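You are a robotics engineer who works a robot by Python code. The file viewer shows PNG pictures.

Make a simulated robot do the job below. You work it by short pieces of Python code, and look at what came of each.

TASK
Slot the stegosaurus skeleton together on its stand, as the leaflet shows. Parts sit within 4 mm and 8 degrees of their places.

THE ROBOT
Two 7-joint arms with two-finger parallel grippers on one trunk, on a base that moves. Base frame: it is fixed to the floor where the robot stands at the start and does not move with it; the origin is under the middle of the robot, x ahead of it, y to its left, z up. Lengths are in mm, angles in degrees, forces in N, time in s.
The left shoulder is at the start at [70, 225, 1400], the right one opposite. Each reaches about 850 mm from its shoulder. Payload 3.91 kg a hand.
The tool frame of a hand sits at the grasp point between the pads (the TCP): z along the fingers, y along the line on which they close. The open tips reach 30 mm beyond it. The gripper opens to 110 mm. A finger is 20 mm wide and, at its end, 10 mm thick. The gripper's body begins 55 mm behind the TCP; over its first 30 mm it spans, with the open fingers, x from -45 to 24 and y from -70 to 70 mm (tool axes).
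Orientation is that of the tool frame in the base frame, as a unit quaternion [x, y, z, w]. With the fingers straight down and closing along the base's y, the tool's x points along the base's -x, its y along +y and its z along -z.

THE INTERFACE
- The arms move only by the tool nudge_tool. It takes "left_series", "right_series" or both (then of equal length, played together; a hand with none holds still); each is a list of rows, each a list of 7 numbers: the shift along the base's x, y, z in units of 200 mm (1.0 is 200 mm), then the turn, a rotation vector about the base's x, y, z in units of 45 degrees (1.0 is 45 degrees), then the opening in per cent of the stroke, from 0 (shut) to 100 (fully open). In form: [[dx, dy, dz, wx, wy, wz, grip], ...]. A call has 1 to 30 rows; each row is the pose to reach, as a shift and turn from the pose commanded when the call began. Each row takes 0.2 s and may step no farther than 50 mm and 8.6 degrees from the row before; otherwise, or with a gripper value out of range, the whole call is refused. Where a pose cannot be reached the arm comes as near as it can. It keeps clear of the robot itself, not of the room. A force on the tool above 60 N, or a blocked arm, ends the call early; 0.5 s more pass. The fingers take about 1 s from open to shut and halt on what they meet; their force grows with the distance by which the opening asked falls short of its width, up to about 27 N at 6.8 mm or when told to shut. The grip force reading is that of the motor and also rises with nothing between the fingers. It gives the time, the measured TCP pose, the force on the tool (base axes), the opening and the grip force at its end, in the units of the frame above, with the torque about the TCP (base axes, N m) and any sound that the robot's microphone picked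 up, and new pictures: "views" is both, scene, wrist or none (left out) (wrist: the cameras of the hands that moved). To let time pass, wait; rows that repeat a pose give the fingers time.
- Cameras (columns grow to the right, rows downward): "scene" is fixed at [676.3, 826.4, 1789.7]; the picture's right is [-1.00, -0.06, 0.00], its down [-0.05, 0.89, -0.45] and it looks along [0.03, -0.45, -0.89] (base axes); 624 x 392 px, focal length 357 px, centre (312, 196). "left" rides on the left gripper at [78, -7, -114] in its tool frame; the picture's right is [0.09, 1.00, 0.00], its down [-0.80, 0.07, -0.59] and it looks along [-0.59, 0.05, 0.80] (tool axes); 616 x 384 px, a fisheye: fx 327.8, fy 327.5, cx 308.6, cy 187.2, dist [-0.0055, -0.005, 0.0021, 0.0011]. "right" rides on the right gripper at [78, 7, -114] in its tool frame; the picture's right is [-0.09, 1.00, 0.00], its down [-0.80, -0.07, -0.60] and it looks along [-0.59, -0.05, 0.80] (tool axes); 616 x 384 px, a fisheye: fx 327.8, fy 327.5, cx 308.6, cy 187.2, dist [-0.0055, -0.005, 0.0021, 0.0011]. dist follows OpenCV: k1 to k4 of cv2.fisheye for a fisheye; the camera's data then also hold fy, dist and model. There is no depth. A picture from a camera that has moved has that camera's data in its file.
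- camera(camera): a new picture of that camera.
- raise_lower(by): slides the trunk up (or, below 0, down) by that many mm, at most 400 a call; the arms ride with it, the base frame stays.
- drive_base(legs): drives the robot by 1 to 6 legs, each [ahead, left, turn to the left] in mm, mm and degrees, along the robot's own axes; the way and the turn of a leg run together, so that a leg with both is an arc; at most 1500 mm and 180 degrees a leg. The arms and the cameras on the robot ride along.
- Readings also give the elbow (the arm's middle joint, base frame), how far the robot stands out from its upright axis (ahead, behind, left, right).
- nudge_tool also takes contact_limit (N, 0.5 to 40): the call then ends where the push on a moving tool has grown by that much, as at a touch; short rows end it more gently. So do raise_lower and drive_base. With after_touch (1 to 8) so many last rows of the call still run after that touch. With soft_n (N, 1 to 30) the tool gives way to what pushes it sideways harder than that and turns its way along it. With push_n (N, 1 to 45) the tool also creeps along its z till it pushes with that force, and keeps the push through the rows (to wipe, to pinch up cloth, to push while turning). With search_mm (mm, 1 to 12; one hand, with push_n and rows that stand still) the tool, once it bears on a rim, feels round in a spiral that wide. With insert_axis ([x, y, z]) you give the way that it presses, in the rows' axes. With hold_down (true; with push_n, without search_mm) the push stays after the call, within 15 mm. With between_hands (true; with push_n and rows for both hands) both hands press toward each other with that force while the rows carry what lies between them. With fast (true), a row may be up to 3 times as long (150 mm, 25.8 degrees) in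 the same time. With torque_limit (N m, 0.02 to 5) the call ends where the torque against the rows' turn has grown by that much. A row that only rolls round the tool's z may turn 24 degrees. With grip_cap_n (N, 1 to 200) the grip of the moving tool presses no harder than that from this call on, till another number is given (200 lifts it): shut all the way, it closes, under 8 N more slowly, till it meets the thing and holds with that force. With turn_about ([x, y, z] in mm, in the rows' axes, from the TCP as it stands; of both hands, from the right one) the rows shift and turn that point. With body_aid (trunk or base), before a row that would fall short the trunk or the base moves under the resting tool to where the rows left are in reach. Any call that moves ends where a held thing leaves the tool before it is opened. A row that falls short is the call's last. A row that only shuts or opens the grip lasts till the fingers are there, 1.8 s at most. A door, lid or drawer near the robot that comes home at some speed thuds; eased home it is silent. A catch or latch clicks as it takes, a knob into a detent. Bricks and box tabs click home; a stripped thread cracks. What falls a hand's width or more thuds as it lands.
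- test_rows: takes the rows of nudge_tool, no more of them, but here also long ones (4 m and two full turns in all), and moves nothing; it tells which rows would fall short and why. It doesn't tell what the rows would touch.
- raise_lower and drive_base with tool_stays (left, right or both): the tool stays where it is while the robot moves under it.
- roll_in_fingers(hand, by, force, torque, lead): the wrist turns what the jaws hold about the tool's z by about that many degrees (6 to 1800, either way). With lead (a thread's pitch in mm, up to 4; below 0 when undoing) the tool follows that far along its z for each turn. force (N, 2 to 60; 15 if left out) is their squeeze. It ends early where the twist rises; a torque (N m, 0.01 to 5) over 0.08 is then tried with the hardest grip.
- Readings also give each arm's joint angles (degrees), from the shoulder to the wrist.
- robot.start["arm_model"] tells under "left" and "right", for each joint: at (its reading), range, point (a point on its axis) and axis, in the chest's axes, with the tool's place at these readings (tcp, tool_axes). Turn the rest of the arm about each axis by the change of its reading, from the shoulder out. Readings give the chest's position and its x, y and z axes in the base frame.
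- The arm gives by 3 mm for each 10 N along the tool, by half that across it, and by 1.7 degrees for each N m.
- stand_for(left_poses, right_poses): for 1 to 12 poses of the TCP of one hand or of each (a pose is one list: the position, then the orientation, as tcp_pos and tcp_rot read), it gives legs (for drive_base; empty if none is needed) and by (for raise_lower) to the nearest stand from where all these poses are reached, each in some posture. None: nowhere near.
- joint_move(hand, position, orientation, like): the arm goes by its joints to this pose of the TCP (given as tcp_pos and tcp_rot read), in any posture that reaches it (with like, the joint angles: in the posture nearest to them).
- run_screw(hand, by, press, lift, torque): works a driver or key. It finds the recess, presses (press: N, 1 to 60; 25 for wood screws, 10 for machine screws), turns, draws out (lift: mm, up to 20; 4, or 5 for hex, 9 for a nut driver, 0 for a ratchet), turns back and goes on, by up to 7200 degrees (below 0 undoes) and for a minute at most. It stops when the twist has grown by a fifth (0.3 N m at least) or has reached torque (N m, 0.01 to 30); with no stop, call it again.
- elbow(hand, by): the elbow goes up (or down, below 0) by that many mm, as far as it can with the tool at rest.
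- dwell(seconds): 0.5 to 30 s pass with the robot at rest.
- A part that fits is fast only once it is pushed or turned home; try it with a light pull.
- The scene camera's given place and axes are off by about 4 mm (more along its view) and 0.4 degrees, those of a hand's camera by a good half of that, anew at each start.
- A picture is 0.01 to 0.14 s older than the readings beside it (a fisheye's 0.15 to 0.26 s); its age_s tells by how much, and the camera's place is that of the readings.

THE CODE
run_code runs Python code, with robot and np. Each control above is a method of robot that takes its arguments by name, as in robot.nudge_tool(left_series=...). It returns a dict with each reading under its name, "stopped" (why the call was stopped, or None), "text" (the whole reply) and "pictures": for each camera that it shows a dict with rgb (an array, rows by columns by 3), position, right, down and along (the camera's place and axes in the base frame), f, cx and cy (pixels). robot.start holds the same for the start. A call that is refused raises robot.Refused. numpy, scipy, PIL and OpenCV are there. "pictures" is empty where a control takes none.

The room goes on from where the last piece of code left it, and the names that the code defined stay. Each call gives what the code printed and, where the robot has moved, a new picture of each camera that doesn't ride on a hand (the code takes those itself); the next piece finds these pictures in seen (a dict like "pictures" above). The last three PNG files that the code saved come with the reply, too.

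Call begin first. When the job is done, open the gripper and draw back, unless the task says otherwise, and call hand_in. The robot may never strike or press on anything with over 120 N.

Request:
begin()

```text
The code runs in /workdir/runs/start0.
t: 0.0
left_tcp_pos: [417.6, 377.4, 1086.5]
left_tcp_rot: [0.0, 1.0, -0.001, -0.001]
left_ft_force: [-0.4, 0.4, -1.1]
left_ft_torque: [0.01, -0.03, 0.0]
left_grip_width: 110.1
left_grip_force: 0.0
left_joint angles: [-38.1, 130.7, 6.7, 112.1, -43.5, 15.6, 135.6]
left_elbow: [209.0, 451.6, 1541.6]
right_tcp_pos: [509.8, -450.9, 1010.3]
right_tcp_rot: [0.001, 1.0, -0.001, -0.001]
right_ft_force: [-0.1, 0.4, -0.5]
right_ft_torque: [0.0, 0.01, -0.02]
right_grip_width: 110.1
right_grip_force: 0.1
right_joint angles: [20.6, 12.7, 20.0, 80.5, 16.9, -104.6, -39.5]
right_elbow: [190.3, -299.0, 1135.7]
trunk travel left (down, up): [-895.0, 45.0]
robot x, y, heading: [2.5, -1.8, -0.3]
stands out: [562.0, 265.0, 530.0, 521.0]
chest position: [5.4, 1.0, 1399.3]
chest axes: [[1.0, 0.0, -0.0037], [0.0, 1.0, -0.0003], [0.0037, 0.0003, 1.0]]
at 0 s; pictures: scene
```

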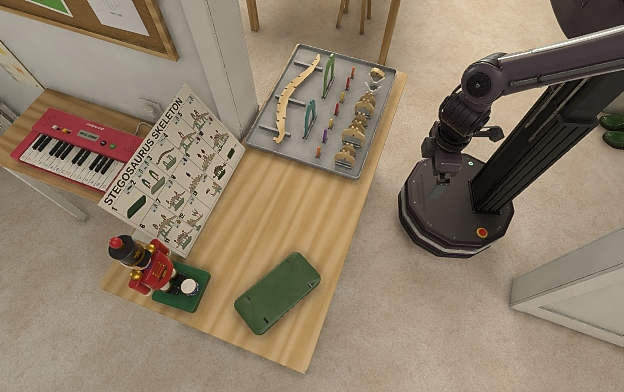

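```python
from PIL import Image
import cv2, json
print(robot.start.keys())
print(robot.start['arm_model'])
def save(p,name,scale=1):
    im=Image.fromarray(p['rgb'])
    if scale!=1: im=im.resize((int(im.width*scale),int(im.height*scale)),Image.LANCZOS)
    im.save(name)
for c in ['scene','left','right']:
    r=robot.camera(camera=c)
    p=r['pictures'][c]
    print(c,{k:v for k,v in p.items() if k!='rgb'})
    save(p,c+'.png',2.5 if c=='scene' else 2)
```

```text
dict_keys(['stopped', 'text', 't', 'left_tcp_pos', 'left_tcp_rot', 'left_ft_force', 'left_ft_torque', 'left_grip_width', 'left_grip_force', 'left_joint angles', 'left_elbow', 'right_tcp_pos', 'right_tcp_rot', 'right_ft_force', 'right_ft_torque', 'right_grip_width', 'right_grip_force', 'right_joint angles', 'right_elbow', 'trunk travel left (down, up)', 'robot x, y, heading', 'stands out', 'chest position', 'chest axes', 'pictures', 'arm_model'])
{'left': {'at': [-38.08, 130.71, 6.66, 112.08, -43.52, 15.64, 135.6], 'range': [[-66.0, 170.0], [-23.0, 147.0], [-147.0, 147.0], [2.0, 144.0], [-84.0, 84.0], [-115.0, 115.0], [-172.0, 172.0]], 'point': [[64.8, 154.6, 0.5], [64.8, 224.6, 0.5], [100.8, 292.8, 46.9], [201.6, 450.5, 144.2], [393.8, 362.8, -48.2], [408.7, 377.0, -120.3], [409.0, 377.0, -175.3]], 'axis': [[0.0, -1.0, -0.0003], [0.7894, 0.0002, -0.6138], [-0.4004, -0.7578, -0.5151], [-0.3706, 0.6481, -0.6653], [-0.6861, -0.6738, -0.2742], [-0.6998, 0.7143, -0.0043], [-0.0065, -0.0003, 1.0]], 'slides': [False, False, False, False, False, False, False], 'tcp': [409.9, 377.0, -310.3], 'tool_axes': [[-1.0, -0.0003, -0.0065], [-0.0003, 1.0, 0.0002], [0.0065, 0.0003, -1.0]]}, 'right': {'at': [20.56, 12.65, 20.04, 80.53, 16.85, -104.65, -39.53], 'range': [[-66.0, 170.0], [-23.0, 147.0], [-147.0, 147.0], [2.0, 144.0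], [-84.0, 84.0], [-115.0, 115.0], [-172.0, 172.0]], 'point': [[64.8, -155.4, 0.4], [64.8, -225.4, 0.4], [95.9, -245.1, -81.7], [185.6, -297.7, -265.2], [445.3, -405.2, -214.0], [501.2, -451.4, -194.7], [501.5, -451.4, -249.7]], 'axis': [[0.0, -1.0, -0.0003], [-0.935, 0.0001, -0.3548], [0.3461, -0.2188, -0.9123], [-0.3933, -0.9167, 0.0706], [0.2013, -0.1608, -0.9663], [-0.6365, -0.7712, -0.0043], [0.0065, 0.0002, -1.0]], 'slides': [False, False, False, False, False, False, False], 'tcp': [502.4, -451.3, -384.7], 'tool_axes': [[-1.0, 0.0001, -0.0065], [0.0001, 1.0, 0.0002], [0.0065, 0.0002, -1.0]]}}
scene {'position': array([ 676.3,  826.4, 1789.7]), 'right': array([-0.9983, -0.058 ,  0.    ]), 'down': array([-0.0518,  0.8908, -0.4514]), 'along': array([ 0.0262, -0.4506, -0.8923]), 'f': 357.2, 'cx': 312.0, 'cy': 196.0, 'age_s': 0.093}
left {'position': array([ 341.9,  371.1, 1200.5]), 'right': array([-8.790e-02,  9.961e-01, -4.000e-04]), 'down': array([0.8016, 0.071 , 0.5936]), 'along': array([ 0.5914,  0.0519, -0.8047]), 'f': 327.8, 'cx': 308.6, 'cy': 187.2, 'fy': 327.5, 'dist': array([-0.0055, -0.005 ,  0.0021,  0.0011]), 'model': 'fisheye', 'age_s': 0.216}
right {'position': array([ 431.6, -443. , 1125.4]), 'right': array([ 0.0871,  0.9962, -0.0011]), 'down': array([ 0.8016, -0.0695,  0.5939]), 'along': array([ 0.5916, -0.0526, -0.8046]), 'f': 327.8, 'cx': 308.6, 'cy': 187.2, 'fy': 327.5, 'dist': array([-0.0055, -0.005 ,  0.0021,  0.0011]), 'model': 'fisheye', 'age_s': 0.18}
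at 0 s; pictures: scene.png, left.png, right.png
```

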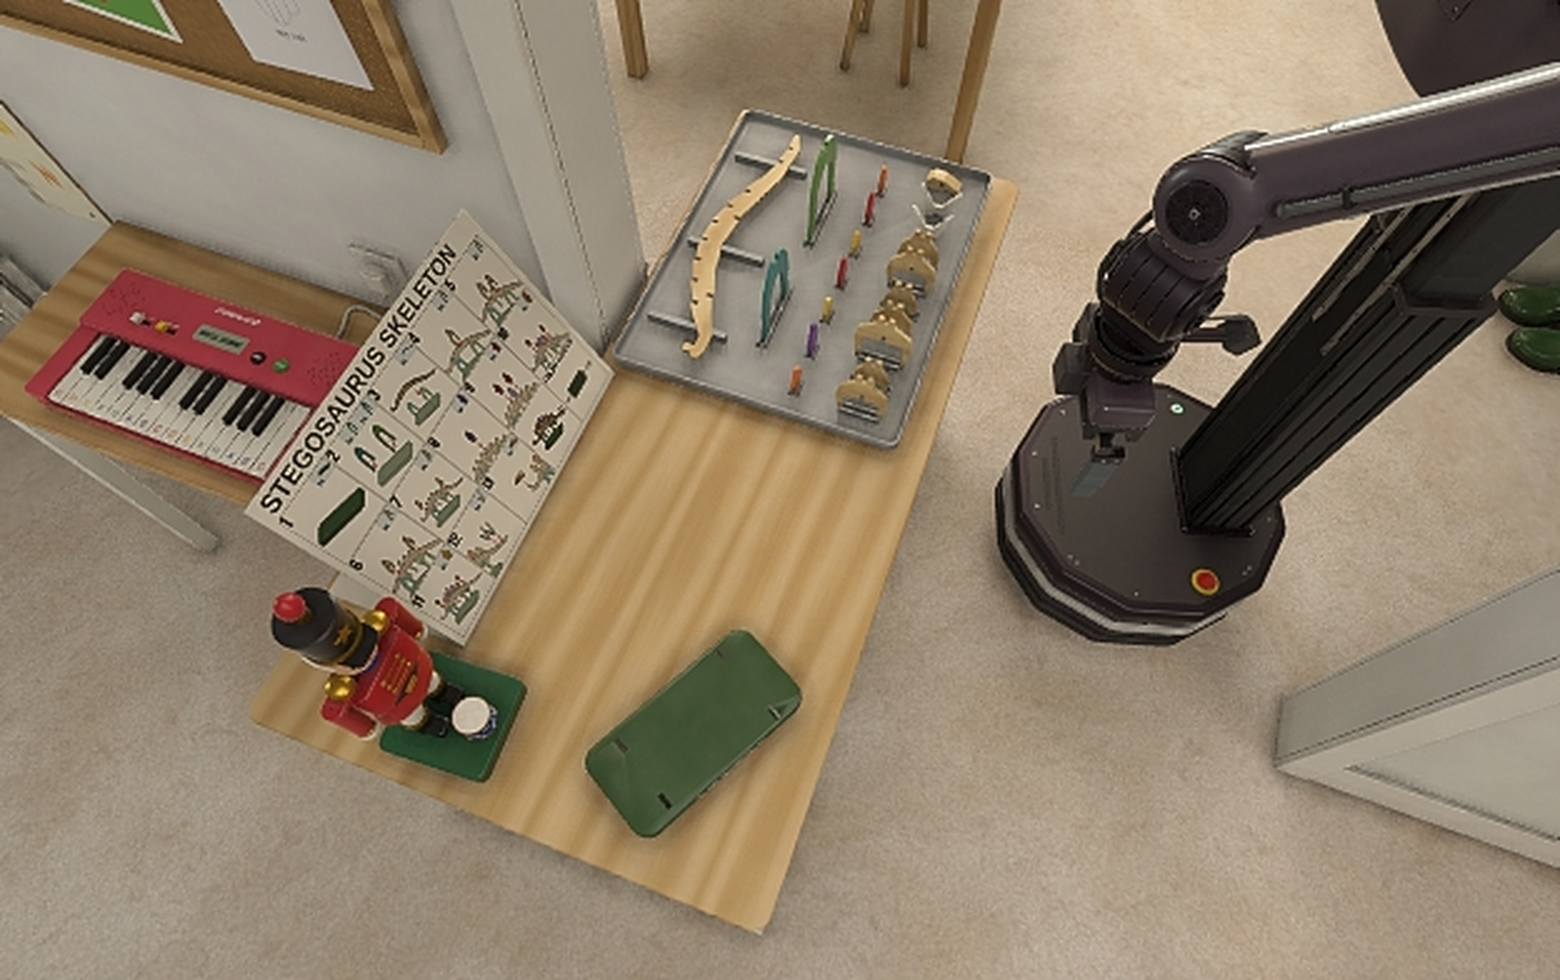

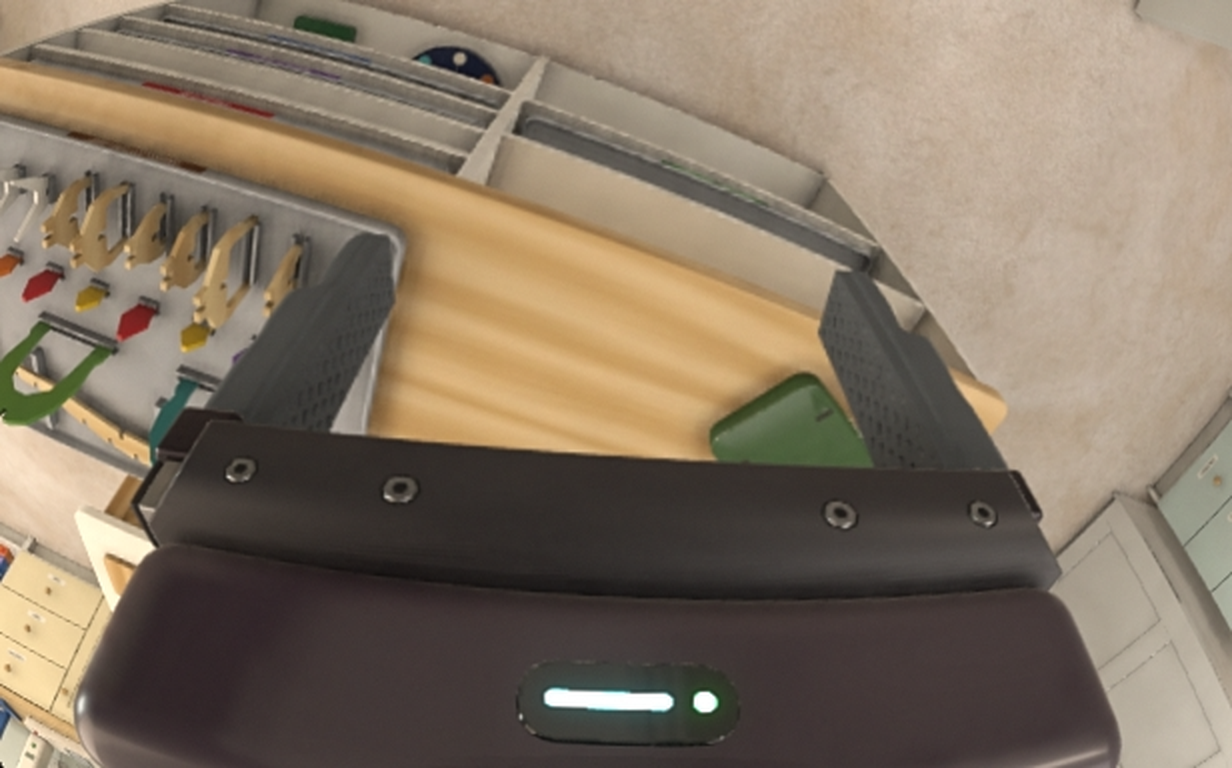

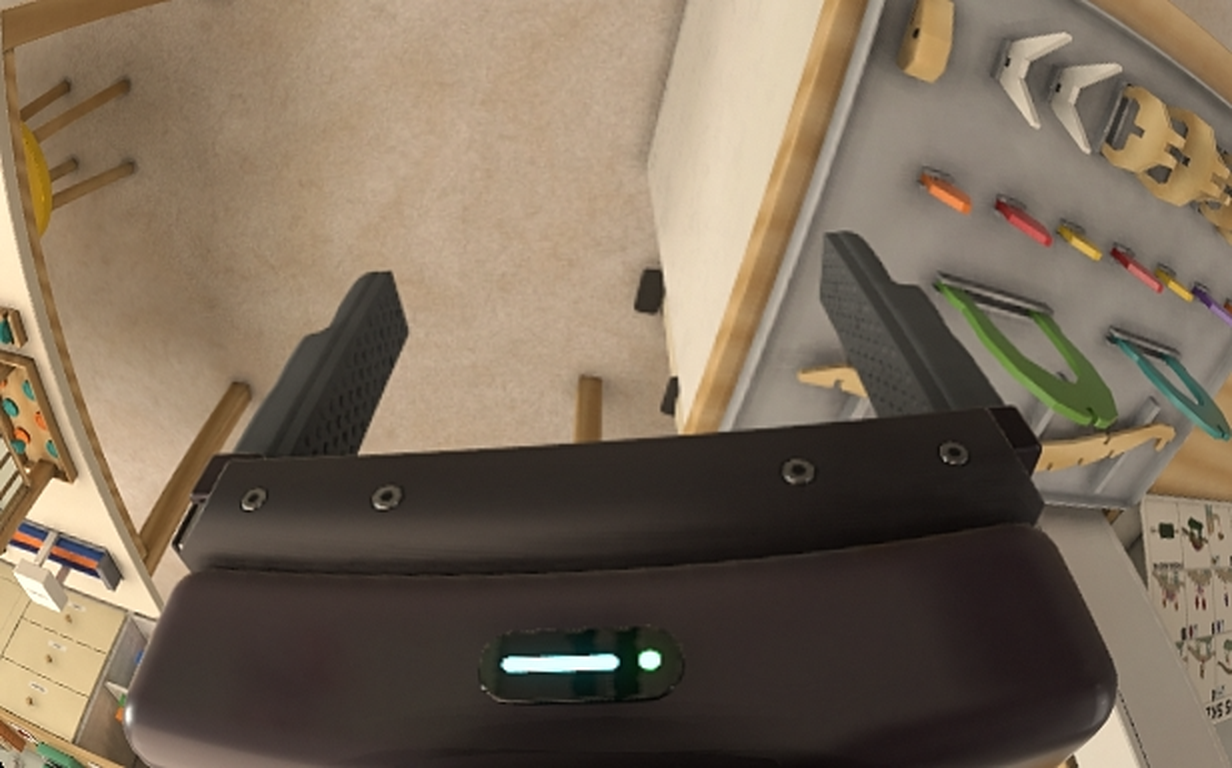

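```python
from scipy.spatial.transform import Rotation as Rot
import time
def ray(p,u,v):
    if p.get('model')=='fisheye':
        x=(u-p['cx'])/p['f']; y=(v-p['cy'])/p['fy']
        td=np.hypot(x,y); th=td; k=p['dist']
        for _ in range(10):
            th=td/(1+k[0]*th**2+k[1]*th**4+k[2]*th**6+k[3]*th**8)
        s=np.sin(th)/max(td,1e-9)
        d=np.array([x*s,y*s,np.cos(th)])
    else:
        d=np.array([(u-p['cx'])/p['f'],(v-p['cy'])/p['f'],1.0])
    D=d[0]*p['right']+d[1]*p['down']+d[2]*p['along']
    return np.array(p['position'],float),D/np.linalg.norm(D)
def proj(p,X):
    X=np.asarray(X,float)
    d=X-p['position']
    x=d@p['right']; y=d@p['down']; z=d@p['along']
    if p.get('model')=='fisheye':
        r=np.hypot(x,y); th=np.arctan2(r,z); k=p['dist']
        td=th*(1+k[0]*th**2+k[1]*th**4+k[2]*th**6+k[3]*th**8)
        s=td/np.maximum(r,1e-9)
        return np.stack([p['cx']+p['f']*x*s,p['cy']+p['fy']*y*s],-1)
    return np.stack([p['cx']+p['f']*x/z,p['cy']+p['f']*y/z],-1)
def onz(p,u,v,z):
    o,d=ray(p,u,v); return o+d*(z-o[2])/d[2]
def tri(obs):
    A=np.zeros((3,3)); b=np.zeros(3)
    for p,u,v in obs:
        o,d=ray(p,u,v); M=np.eye(3)-np.outer(d,d); A+=M; b+=M@o
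    X=np.linalg.solve(A,b)
    return X,[np.round(proj(p,X)-[u,v],1) for p,u,v in obs]
np.set_printoptions(precision=2,suppress=True)
P0={c:robot.camera(camera=c)['pictures'][c] for c in ['scene','left','right']}
S=P0['scene']
print(tri([(S,762/2.5,934/2.5),(P0['left'],1008/2,412/2)]))
print(tri([(S,897/2.5,447/2.5),(P0['left'],404/2,232/2)]))
print(tri([(S,775/2.5,712/2.5),(P0['left'],823/2,415/2)]))
print(tri([(S,797/2.5,136/2.5),(P0['right'],799/2,376/2)]))
print(tri([(S,884/2.5,166/2.5),(P0['right'],968/2,211/2)]))
```

```text
(array([696.64, 819.54, 734.1 ]), [array([-0.3, -0.3]), array([ 0.4, -0.3])])
(array([553.9 , 223.27, 743.64]), [array([-0.1, -0.3]), array([ 0.5, -0.3])])
(array([696.05, 591.01, 757.99]), [array([-0.1, -0.1]), array([ 0.2, -0.1])])
(array([ 715.77, -337.46,  757.44]), [array([0.1, 0.1]), array([-0.2,  0.5])])
(array([ 577.09, -244.97,  789.03]), [array([0.3, 0.2]), array([-0.3,  1.1])])
at 0 s; pictures: none, as the robot has not moved
```

```python
ZT=734
for n,(u,v),z in [('tbl near-left',(762,934),734),('tbl near-right',(1020,186),734),('tbl far-left',(250,715),734),
  ('tray1',(897,447),744),('tray2',(992,174),744),('tray3',(745,109),744),('tray4',(611,359),744),
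  ('leaf bl',(464,646),734),('leaf br',(614,372),734),
  ('stand1',(738,628),758),('stand2',(803,697),758),('stand3',(647,838),758),('stand4',(584,762),758),
  ('slot1',(722,652),758),('slot2',(775,712),758),('slot3',(620,744),758),('slot4',(665,800),758),('nut base',(485,782),750),('nutb2',(527,686),750)]:
    print(n,onz(S,u/2.5,v/2.5,z))
for z in [900,950,1000,1050]:
    print(z,onz(S,245/2.5,512/2.5,z),onz(S,464/2.5,208/2.5,z))
def ortho(p,c,ex,ey,w,h,res):
    # picture of plane through c with axes ex (right), ey (down)
    us=(np.arange(int(w/res))-int(w/res)/2)*res; vs=(np.arange(int(h/res))-int(h/res)/2)*res
    U,V=np.meshgrid(us,vs)
    X=np.asarray(c,float)+U[...,None]*np.asarray(ex,float)+V[...,None]*np.asarray(ey,float)
    uv=proj(p,X).astype(np.float32)
    return cv2.remap(p['rgb'],uv[...,0],uv[...,1],cv2.INTER_CUBIC)
Image.fromarray(ortho(S,[750,250,745],[0,-1,0],[-1,0,0],1600,1100,1.1)).save('o.png')
```

```text
tbl near-left [695.74 820.23 734.  ]
tbl near-right [ 355.48 -273.33  734.  ]
tbl far-left [1311.84  625.2   734.  ]
tray1 [553.66 224.5  744.  ]
tray2 [ 401.56 -286.43  744.  ]
tray3 [ 806.96 -411.61  744.  ]
tray4 [958.24 104.48 744.  ]
leaf bl [1078.96  528.05  734.  ]
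leaf br [953.48 119.52 734.  ]
stand1 [746.16 493.73 758.  ]
stand2 [664.38 572.23 758.  ]
stand3 [825.71 734.82 758.  ]
stand4 [906.26 659.55 758.  ]
slot1 [762.76 524.33 758.  ]
slot2 [695.72 591.39 758.  ]
slot3 [868.69 637.55 758.  ]
slot4 [810.82 694.71 758.  ]
nut base [1015.28  686.27  750.  ]
nutb2 [988.47 576.12 750.  ]
900 [1289.85  438.48  900.  ] [1146.    -17.77  900.  ]
950 [1255.37  460.28  950.  ] [1119.61   29.67  950.  ]
1000 [1220.89  482.08 1000.  ] [1093.21   77.12 1000.  ]
1050 [1186.41  503.88 1050.  ] [1066.81  124.56 1050.  ]
at 0 s; pictures: o.png
```

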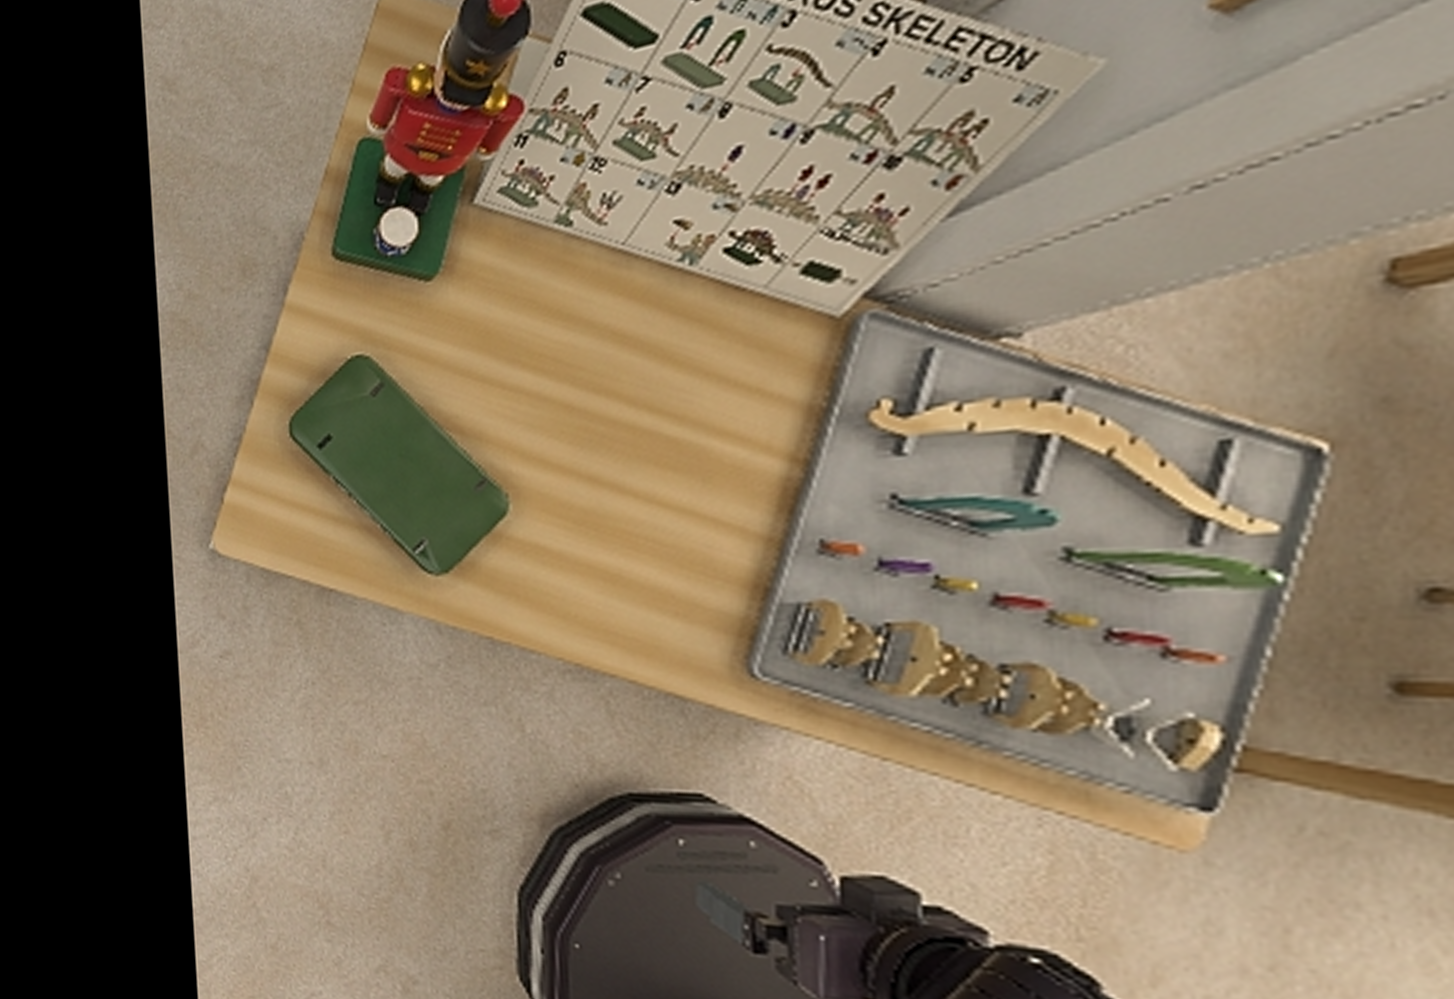

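```python
print(onz(S,1277/2.5,765/2.5,0), onz(S,1560/2.5,865/2.5,0))
TH=np.radians(-17.3)
EU=np.array([np.cos(TH),np.sin(TH),0]); EV=np.array([-np.sin(TH),np.cos(TH),0]); EZ=np.array([0,0,1.])
def W(u,v,z): return u*EU+v*EV+z*EZ
def T(X): X=np.asarray(X,float); return np.stack([X@EU,X@EV,X[...,2]],-1)
ST=dict(robot.start)
GR={'left':100,'right':100}
def upd(r):
    for k,v in r.items():
        if k!='pictures': ST[k]=v
    return r
def pose(h): return np.array(ST[h+'_tcp_pos'],float),Rot.from_quat(ST[h+'_tcp_rot'])
def brief(h,r=None):
    p,R=pose(h); M=R.as_matrix()
    print(h,'T',T(p),'z',T(M[:,2]),'y',T(M[:,1]),'F',T(ST[h+'_ft_force']),'w',ST[h+'_grip_width'],'gf',ST[h+'_grip_force'],'J',np.round(ST[h+'_joint angles']).astype(int),'stop',ST.get('stopped'))
def mkrows(h,p1,R1=None,grip=None,step=40,astep=7.5,hold=0):
    p0,R0=pose(h)
    if R1 is None: R1=R0
    if p1 is None: p1=p0
    d=np.asarray(p1,float)-p0; w=np.degrees((R1*R0.inv()).as_rotvec())
    n=max(1,int(np.ceil(max(np.linalg.norm(d)/step,np.linalg.norm(w)/astep))))
    g=GR[h] if grip is None else grip
    rows=[list(d*(i/n)/200)+list(w*(i/n)/45)+[g] for i in range(1,n+1)]
    rows+= [rows[-1]]*hold
    return [[float(x) for x in r] for r in rows]
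def test(h,p1,R1=None):
    rows=mkrows(h,p1,R1)
    if len(rows)>30: rows=[rows[i] for i in np.linspace(0,len(rows)-1,30).astype(int)]
    r=robot.test_rows(**{h+'_series':rows}); print(r['text']); return r
def go(h,p1,R1=None,grip=None,step=40,astep=7.5,hold=0,quiet=False,**kw):
    if grip is not None: GR[h]=grip
    if R1 is None: R1=pose(h)[1]
    if p1 is None: p1=pose(h)[0]
    for it in range(6):
        rows=mkrows(h,p1,R1,None,step,astep,hold)
        r=upd(robot.nudge_tool(**{h+'_series':rows[:30]},**kw))
        if len(rows)<=30 or r['stopped']: break
    p,R=pose(h)
    e=np.linalg.norm(p-p1); ea=np.degrees((R*R1.inv()).magnitude())
    if not quiet or r['stopped'] or e>3 or ea>2:
        brief(h); print('   err',round(e,1),round(ea,1))
    return r
def cam(c):
    r=robot.camera(camera=c); return r['pictures'][c]
def Rzy(z,y):
    z=np.asarray(z,float); z=z/np.linalg.norm(z); y=np.asarray(y,float); y=y-z*(y@z); y/=np.linalg.norm(y)
    return Rot.from_matrix(np.stack([np.cross(y,z),y,z],1))
r=go('right',pose('right')[0]+[-60,60,90])
print(r['text'])
tgt=W(90,480,0); x,y,hd=ST['robot x, y, heading']
d=Rot.from_euler('z',-hd,degrees=True).apply(tgt-[x,y,0])
r=upd(robot.drive_base(legs=[[0,0,-17.3-hd]]))
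x,y,hd=ST['robot x, y, heading']
d=Rot.from_euler('z',-hd,degrees=True).apply(tgt-[x,y,0])
r=upd(robot.drive_base(legs=[[float(d[0]),float(d[1]),0]]))
print(r['text'])
```

```text
[-270.09  464.48    0.  ] [-758.84  616.      0.  ]
right T [ 593.48 -265.11 1042.4 ] z [-0. -0. -1.] y [-0.3   0.96 -0.  ] F [-0.13  0.07 -0.3 ] w 110.1 gf 0.0 J [  16   18   11   89   36 -113  -50] stop None
   err 79.3 0.0
t: 2.0
left_tcp_pos: [417.8, 377.6, 1086.7]
left_tcp_rot: [0.0, 1.0, -0.001, -0.001]
left_ft_force: [-0.1, -0.4, -0.3]
left_ft_torque: [0.04, 0.05, 0.02]
left_grip_width: 110.1
left_grip_force: 0.1
left_joint angles: [-38.2, 130.8, 6.7, 111.9, -43.5, 15.8, 135.6]
left_elbow: [206.7, 447.9, 1544.8]
right_tcp_pos: [487.8, -429.6, 1042.4]
right_tcp_rot: [0.001, 1.0, -0.001, -0.001]
right_ft_force: [-0.1, 0.1, -0.3]
right_ft_torque: [-0.01, -0.01, -0.04]
right_grip_width: 110.1
right_grip_force: 0.0
right_joint angles: [16.4, 17.7, 10.8, 89.2, 36.4, -113.2, -49.8]
right_elbow: [171.3, -318.4, 1134.4]
right hand out of reach, approached as far as the arm can: row 2 (row 2: the arm would meet the robot's body; short by 19.0 mm and 0.0 degrees)
right joints allow a turn about the tool's z of: [0.0, -170.0]
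trunk travel left (down, up): [-895.0, 45.0]
robot x, y, heading: [2.5, -1.8, -0.3]
stands out: [540.0, 265.0, 530.0, 500.0]
chest position: [5.2, 1.0, 1399.4]
chest axes: [[1.0, 0.0, -0.0035], [0.0, 1.0, -0.0003], [0.0035, 0.0003, 1.0]]
t: 7.2
left_tcp_pos: [742.8, 673.7, 1085.0]
left_tcp_rot: [0.149, 0.989, -0.001, -0.002]
left_ft_force: [0.4, -0.9, -0.1]
left_ft_torque: [0.02, -0.03, 0.02]
left_grip_width: 110.1
left_grip_force: 0.1
left_joint angles: [-38.2, 130.7, 6.7, 112.0, -43.5, 15.7, 135.6]
left_elbow: [563.5, 805.0, 1542.0]
right_tcp_pos: [570.5, -119.2, 1043.6]
right_tcp_rot: [0.149, 0.989, -0.001, -0.001]
right_ft_force: [-0.6, 0.1, 0.0]
right_ft_torque: [0.01, -0.02, -0.05]
right_grip_width: 110.1
right_grip_force: 0.0
right_joint angles: [16.2, 17.7, 10.7, 89.4, 36.4, -113.3, -49.8]
right_elbow: [297.4, 77.3, 1132.1]
trunk travel left (down, up): [-895.0, 45.0]
robot x, y, heading: [233.7, 436.7, -17.0]
stands out: [540.0, 265.0, 531.0, 499.0]
chest position: [237.9, 433.7, 1400.4]
chest axes: [[0.9556, -0.2948, -0.0039], [0.2948, 0.9556, -0.0009], [0.004, -0.0003, 1.0]]
at 7 s; pictures: scene
```

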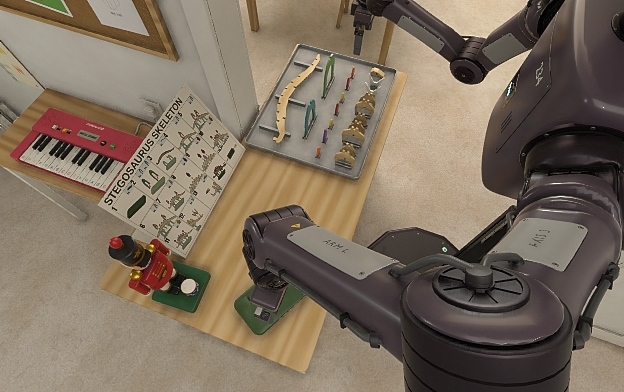

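```python
CAMOFF={'left':np.array([78,-7,-114.]),'right':np.array([78,7,-114.])}
def Rtilt(a,yaw=0):
    a=np.radians(a); Q=Rot.from_euler('z',yaw,degrees=True)
    return Q*Rzy(np.sin(a)*EU-np.cos(a)*EZ,EV)
LN=W(-0.872,0,0.489); LUP=W(0.489,0,0.872); LC=W(947,611,867)
def look_leaf(dx,dy,d,a=37,h='left'):
    R=Rtilt(a); c=LC-EV*dx+LUP*dy+LN*d
    return c-R.apply(CAMOFF[h]),R
p,R=look_leaf(0,0,340)
print(T(p)); test('left',p,R)
```

```text
[781.42 618.   989.16]
left hand would fall short: row 6, 7, 8, 9, 10 (row 6: joint 1, 2 at its end (1 is at the shoulder); short by 30.0 mm and 3.0 degrees; another posture of the arm reaches the last pose; with body_aid the robot looks for a place from which the rows are in reach)
at 7 s; pictures: scene
```

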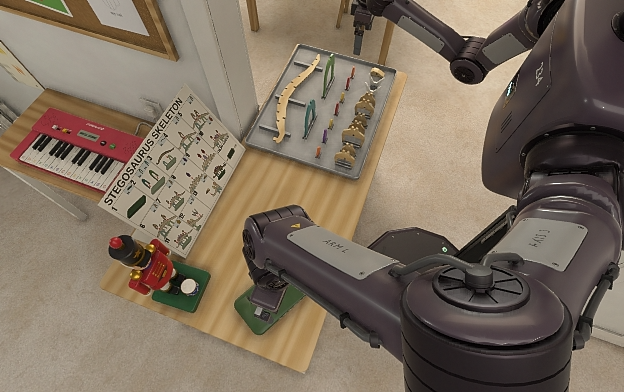

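```python
from scipy.optimize import least_squares
AM=robot.start['arm_model']
def chest():
    return np.array(ST['chest position'],float),np.array(ST['chest axes'],float).T
def fk(h,q,ch=None,pts=False):
    m=AM[h]; Rm=np.eye(3); t=np.zeros(3); P=[]
    for i in range(7):
        a=np.array(m['axis'][i]); a=a/np.linalg.norm(a); pt=np.array(m['point'][i])
        P.append(Rm@pt+t)
        Ri=cv2.Rodrigues(a*np.radians(q[i]-m['at'][i]))[0]
        t=Rm@(pt-Ri@pt)+t; Rm=Rm@Ri
    p=Rm@np.array(m['tcp'])+t; R=Rm@np.array(m['tool_axes']).T
    c,C=ch if ch is not None else chest()
    if pts: return np.array([c+C@x for x in P]+[c+C@p])
    return c+C@p,C@R
for h in ['left','right']:
    p,R=fk(h,ST[h+'_joint angles']); print(p,ST[h+'_tcp_pos'],np.degrees((Rot.from_matrix(R)*pose(h)[1].inv()).magnitude()))
def ik(h,p,R,q0,ch=None,wq=0.02,qref=None):
    rg=np.array(AM[h]['range']); M=R.as_matrix(); 
    if qref is None: qref=q0
    def f(q):
        pp,RR=fk(h,q,ch)
        return np.r_[pp-p,200*cv2.Rodrigues(RR@M.T)[0].ravel(),wq*(q-qref)]
    s=least_squares(f,np.clip(q0,rg[:,0]+1.1,rg[:,1]-1.1),bounds=(rg[:,0]+1,rg[:,1]-1),max_nfev=60)
    return s.x,np.linalg.norm(s.fun[:6])
def iks(h,p,R,n=14,ch=None):
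    rg=np.array(AM[h]['range']); rs=np.random.RandomState(0); out=[]
    for i in range(n):
        q0=rg[:,0]+rs.rand(7)*(rg[:,1]-rg[:,0])
        q,e=ik(h,p,R,q0,ch,qref=rg.mean(1))
        if e<2 and not any(np.abs(q-o).max()<5 for o in out): out.append(q)
    return out
p,R=look_leaf(0,0,340)
for q in iks('left',p,R): print(q.round(),T(fk('left',q,pts=True)[3]))
print()
for q in iks('right',W(560,150,1000),Rtilt(0)): print(q.round(),T(fk('right',q,pts=True)[3]))
print()
for q in iks('left',W(560,750,1000),Rtilt(0)): print(q.round(),T(fk('left',q,pts=True)[3]))
```

```text
[ 739.45  673.24 1087.71] [742.8, 673.7, 1085.0] 0.29999922499528636
[ 567.78 -118.4  1045.08] [570.5, -119.2, 1043.6] 0.14984700461010753
[ 28.   3. -20.  67.   1. -57.  19.] [ 320.31  717.11 1144.72]
[ 40.  18. -43.  65. -25. -52.  63.] [ 358.74  788.41 1186.84]
[ 29.   6. -23.  66.  -4. -57.  27.] [ 324.75  730.95 1148.31]
[ 28.   1. -18.  66.   4. -57.  14.] [ 317.75  707.21 1143.06]
[ 31.   8. -27.  66.  -9. -57.  35.] [ 330.52  745.13 1153.75]
[ 27.  -4. -13.  66.  11. -56.   2.] [ 313.63  684.3  1141.84]

[   7.    3.   14.   99.    4. -107.  -18.] [ 220.81  238.58 1106.39]
[  97.  -22.  127.   94.   55.    5. -161.] [ 446.54  357.97 1425.65]

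[   6.    3.    3.  101.    8. -107.  -11.] [ 211.25  724.7  1104.17]
at 7 s; pictures: none, as the robot has not moved
```

```python
def jm(h,p,R,like):
    r=upd(robot.joint_move(hand=h,position=[float(x) for x in p],orientation=[float(x) for x in R.as_quat()],like=[float(x) for x in like])); brief(h); return r
R=Rtilt(37); p1=W(580,700,1050)
q,e=ik('left',p1,R,np.array([20,45,-40,100,-30,-60,60.])); print(q,e)
jm('left',p1,R,q)
p,R=look_leaf(0,0,340)
go('left',p,R)
L0=cam('left')
Image.fromarray(ortho(L0,LC,-EV,-LUP,470,340,0.33)).save('o.png')
save(L0,'l.png',2)
```

```text
[  3.88  41.31 -17.57 118.72 -50.28 -61.84  86.38] 0.019795221805497996
left T [ 579.33  700.05 1049.1 ] z [ 0.6  0.  -0.8] y [-0.  1.  0.] F [-1.   -1.15 -0.5 ] w 110.1 gf 0.1 J [  3  40 -16 119 -51 -63  86] stop None
left T [781.95 615.79 986.1 ] z [ 0.6 -0.  -0.8] y [-0.  1. -0.] F [ 0.63 -0.01 -0.5 ] w 110.1 gf 0.1 J [ 39  18 -42  66 -23 -52  62] stop None
   err 3.8 0.2
at 14 s; pictures: scene, o.png, l.png
```

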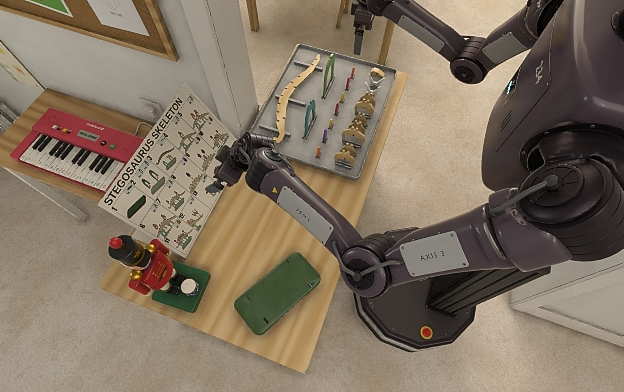

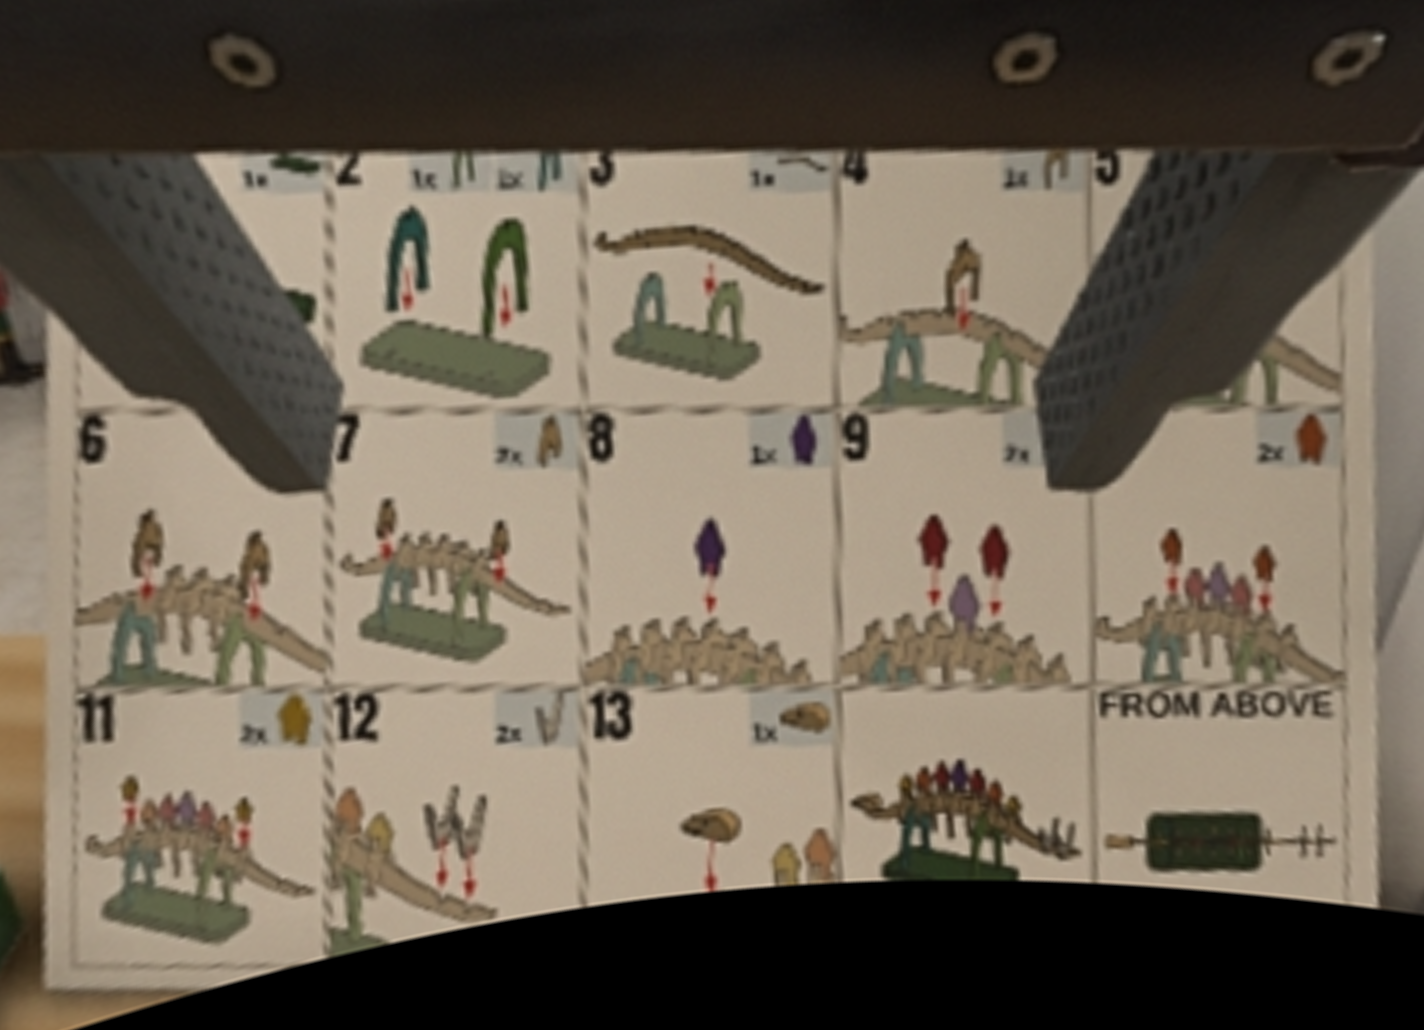

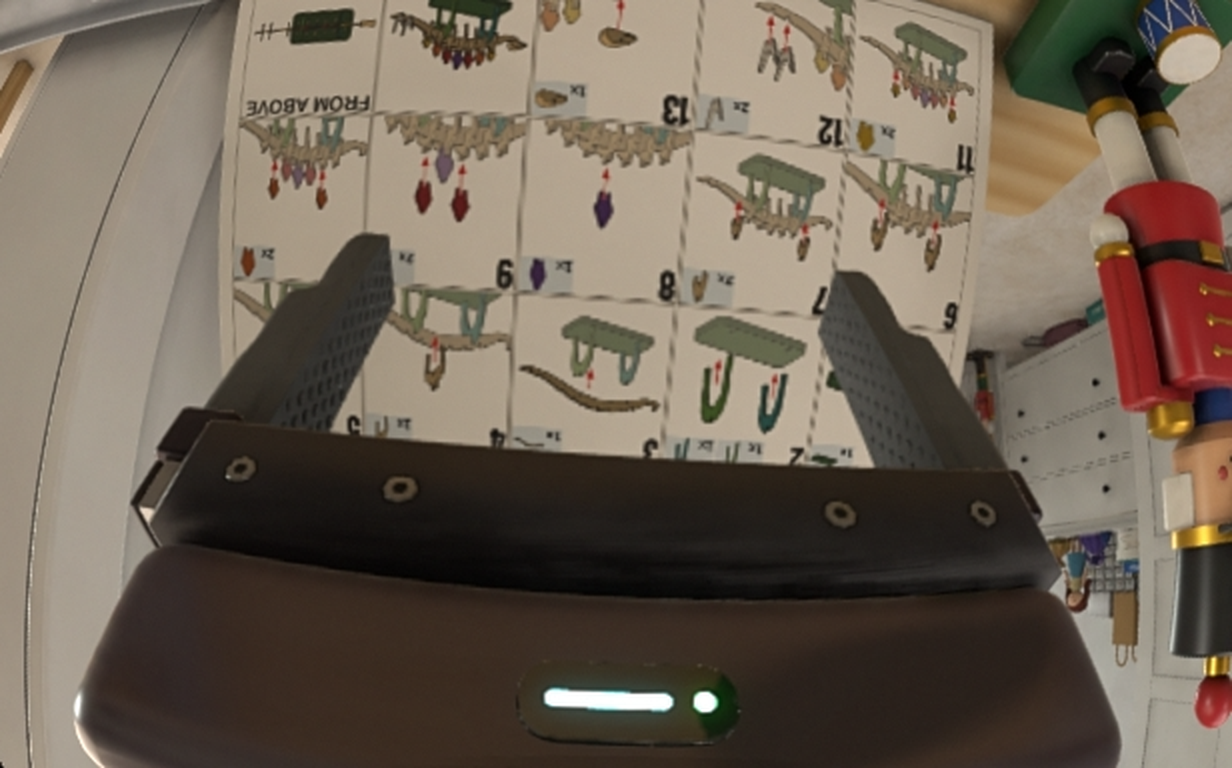

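```python
R=Rtilt(37); p1=W(600,180,1130)
q,e=ik('right',p1,R,np.array([3,40,16,119,51,-63,-86.])); print(q,e)
jm('right',p1,R,q)
r=upd(robot.raise_lower(by=-150,tool_stays='left')); brief('left'); brief('right'); print(ST['chest position'])
LV={}
def leafview(dx,dy,d=225):
    p,R=look_leaf(dx,dy,d)
    go('left',p,R,quiet=True)
    P=cam('left'); LV[(dx,dy)]=P
    return ortho(P,LC-EV*dx+LUP*dy,-EV,-LUP,220,130,0.16)
for dx,dy in [(-90,65),(90,65)]:
    Image.fromarray(leafview(dx,dy)).save(f'o{dx}.png')
```

```text
[  8.06   0.26   1.52 119.31  67.86 -90.89 -68.99] 0.0016376372231547598
right T [ 598.65  179.34 1130.8 ] z [ 0.6   0.01 -0.8 ] y [-0.  1.  0.] F [-0.12  0.38 -0.1 ] w 110.1 gf 0.0 J [  7   0   2 121  64 -92 -66] stop None
left T [782.06 617.81 986.9 ] z [ 0.61  0.   -0.8 ] y [-0.  1. -0.] F [-0.15  0.16  0.3 ] w 110.1 gf 0.1 J [ 42  13 -22  78 -49 -72  70] stop None
right T [598.83 180.44 980.2 ] z [ 0.6  0.  -0.8] y [-0.  1.  0.] F [ 0.02  0.95 -0.3 ] w 110.1 gf 0.0 J [  7   0   3 121  63 -92 -66] stop None
[236.1, 433.5, 1251.4]
left T [912.13 709.65 985.9 ] z [ 0.6  -0.01 -0.8 ] y [ 0.01  1.   -0.  ] F [0.76 0.24 0.2 ] w 110.1 gf 0.1 J [ 68  10 -24  28 -32 -49  41] stop None
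   err 4.3 0.5
left T [916.76 559.95 991.2 ] z [ 0.6  0.  -0.8] y [-0.  1.  0.] F [ 0.01  0.32 -0.1 ] w 110.1 gf 0.0 J [ 75 -12 -14  11   0 -50  18] stop None
   err 32.2 0.2
at 23 s; pictures: scene, o-90.png, o90.png
```

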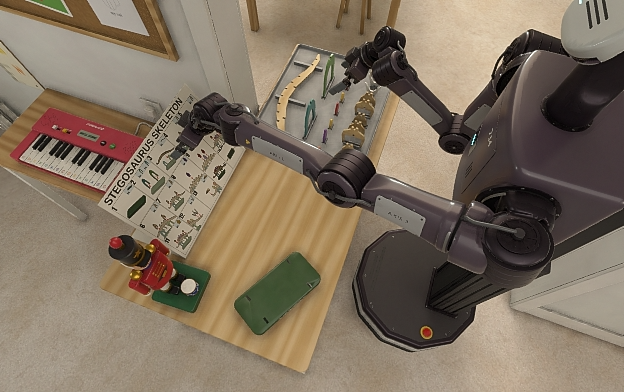

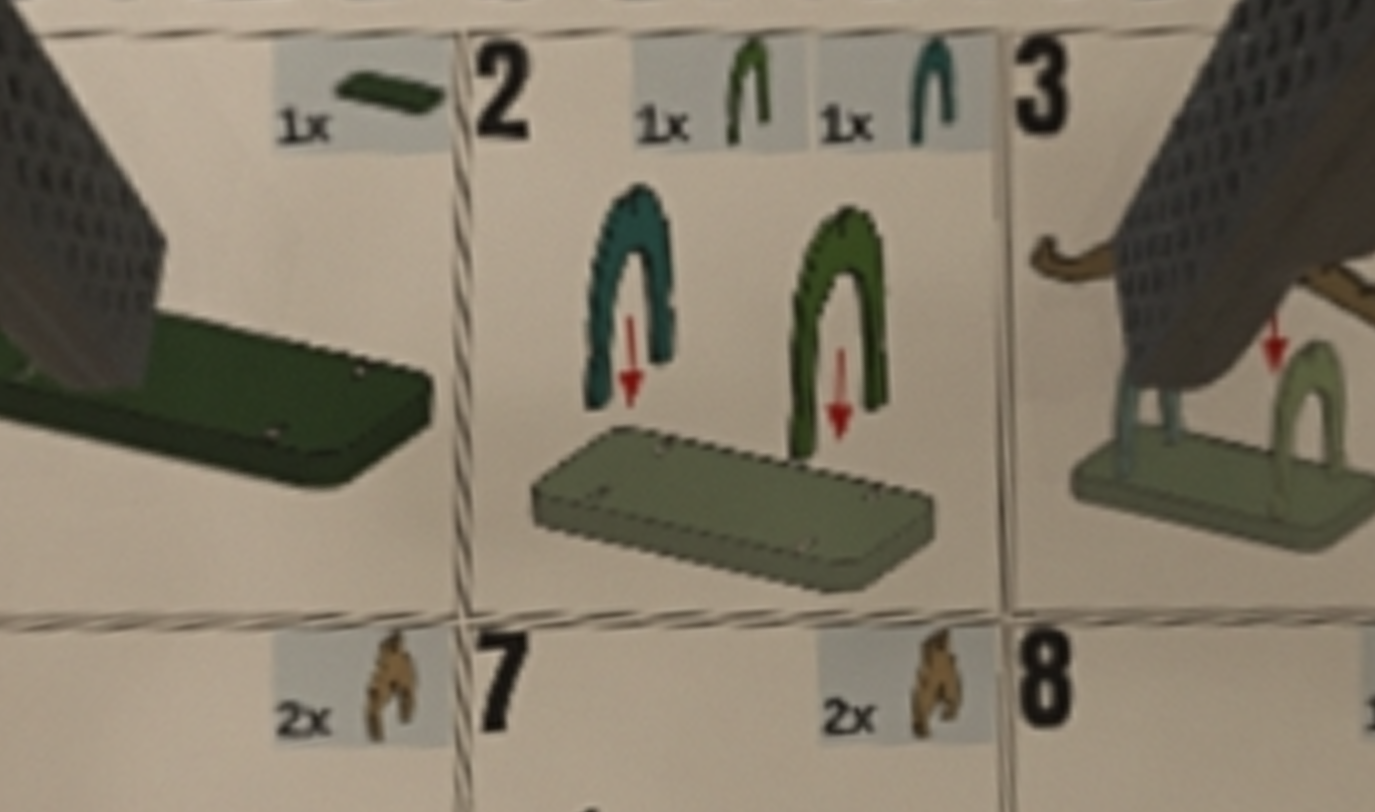

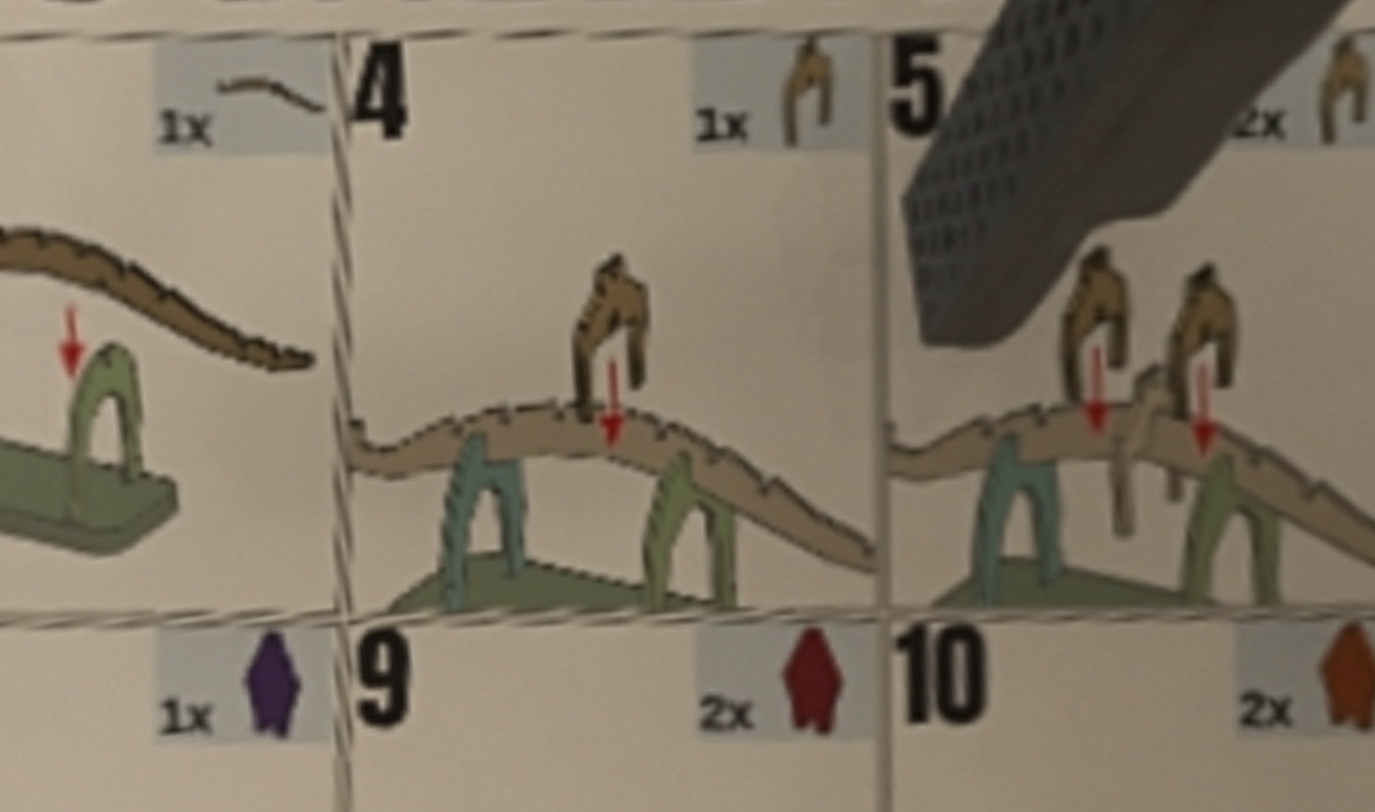

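```python
ims=[]
for dx,dy in [(100,-25),(-10,-25),(-110,-25),(-110,-100),(0,-100),(110,-100)]:
    p,R=look_leaf(dx,dy+5,235)
    go('left',p,R,quiet=True)
    P=cam('left'); LV[(dx,dy)]=P
    ims.append(ortho(P,LC-EV*dx+LUP*dy,-EV,-LUP,200,100,0.16))
Image.fromarray(np.vstack([ims[2],ims[3]])).save('a.png')
Image.fromarray(np.vstack([ims[1],ims[4]])).save('b.png')
Image.fromarray(np.vstack([ims[0],ims[5]])).save('c.png')
```

```text
left T [863.27 627.08 925.2 ] z [ 0.6  0.  -0.8] y [-0.  1. -0.] F [ 0.48  0.15 -0.6 ] w 110.1 gf 0.1 J [ 46  -2 -13  52   0 -60  14] stop None
   err 4.9 0.1
left T [859.95 730.58 917.3 ] z [ 0.6 -0.  -0.8] y [-0.  1. -0.] F [0.32 0.31 0.5 ] w 110.1 gf 0.1 J [ 44   4  -2  54  -9 -60   9] stop None
   err 5.2 0.2
left T [826.93 728.99 857.9 ] z [ 0.61  0.   -0.8 ] y [-0.  1. -0.] F [ 0.57  0.18 -0.5 ] w 110.1 gf 0.0 J [ 35   5  -3  58  -8 -55  10] stop None
   err 3.1 0.4
left T [828.14 616.14 851.5 ] z [ 0.6   0.01 -0.8 ] y [0.   1.   0.01] F [-0.25  0.13  0.4 ] w 110.1 gf 0.0 J [ 37  -2 -16  54   3 -55  12] stop None
   err 4.3 0.5
at 31 s; pictures: scene, a.png, b.png, c.png
```

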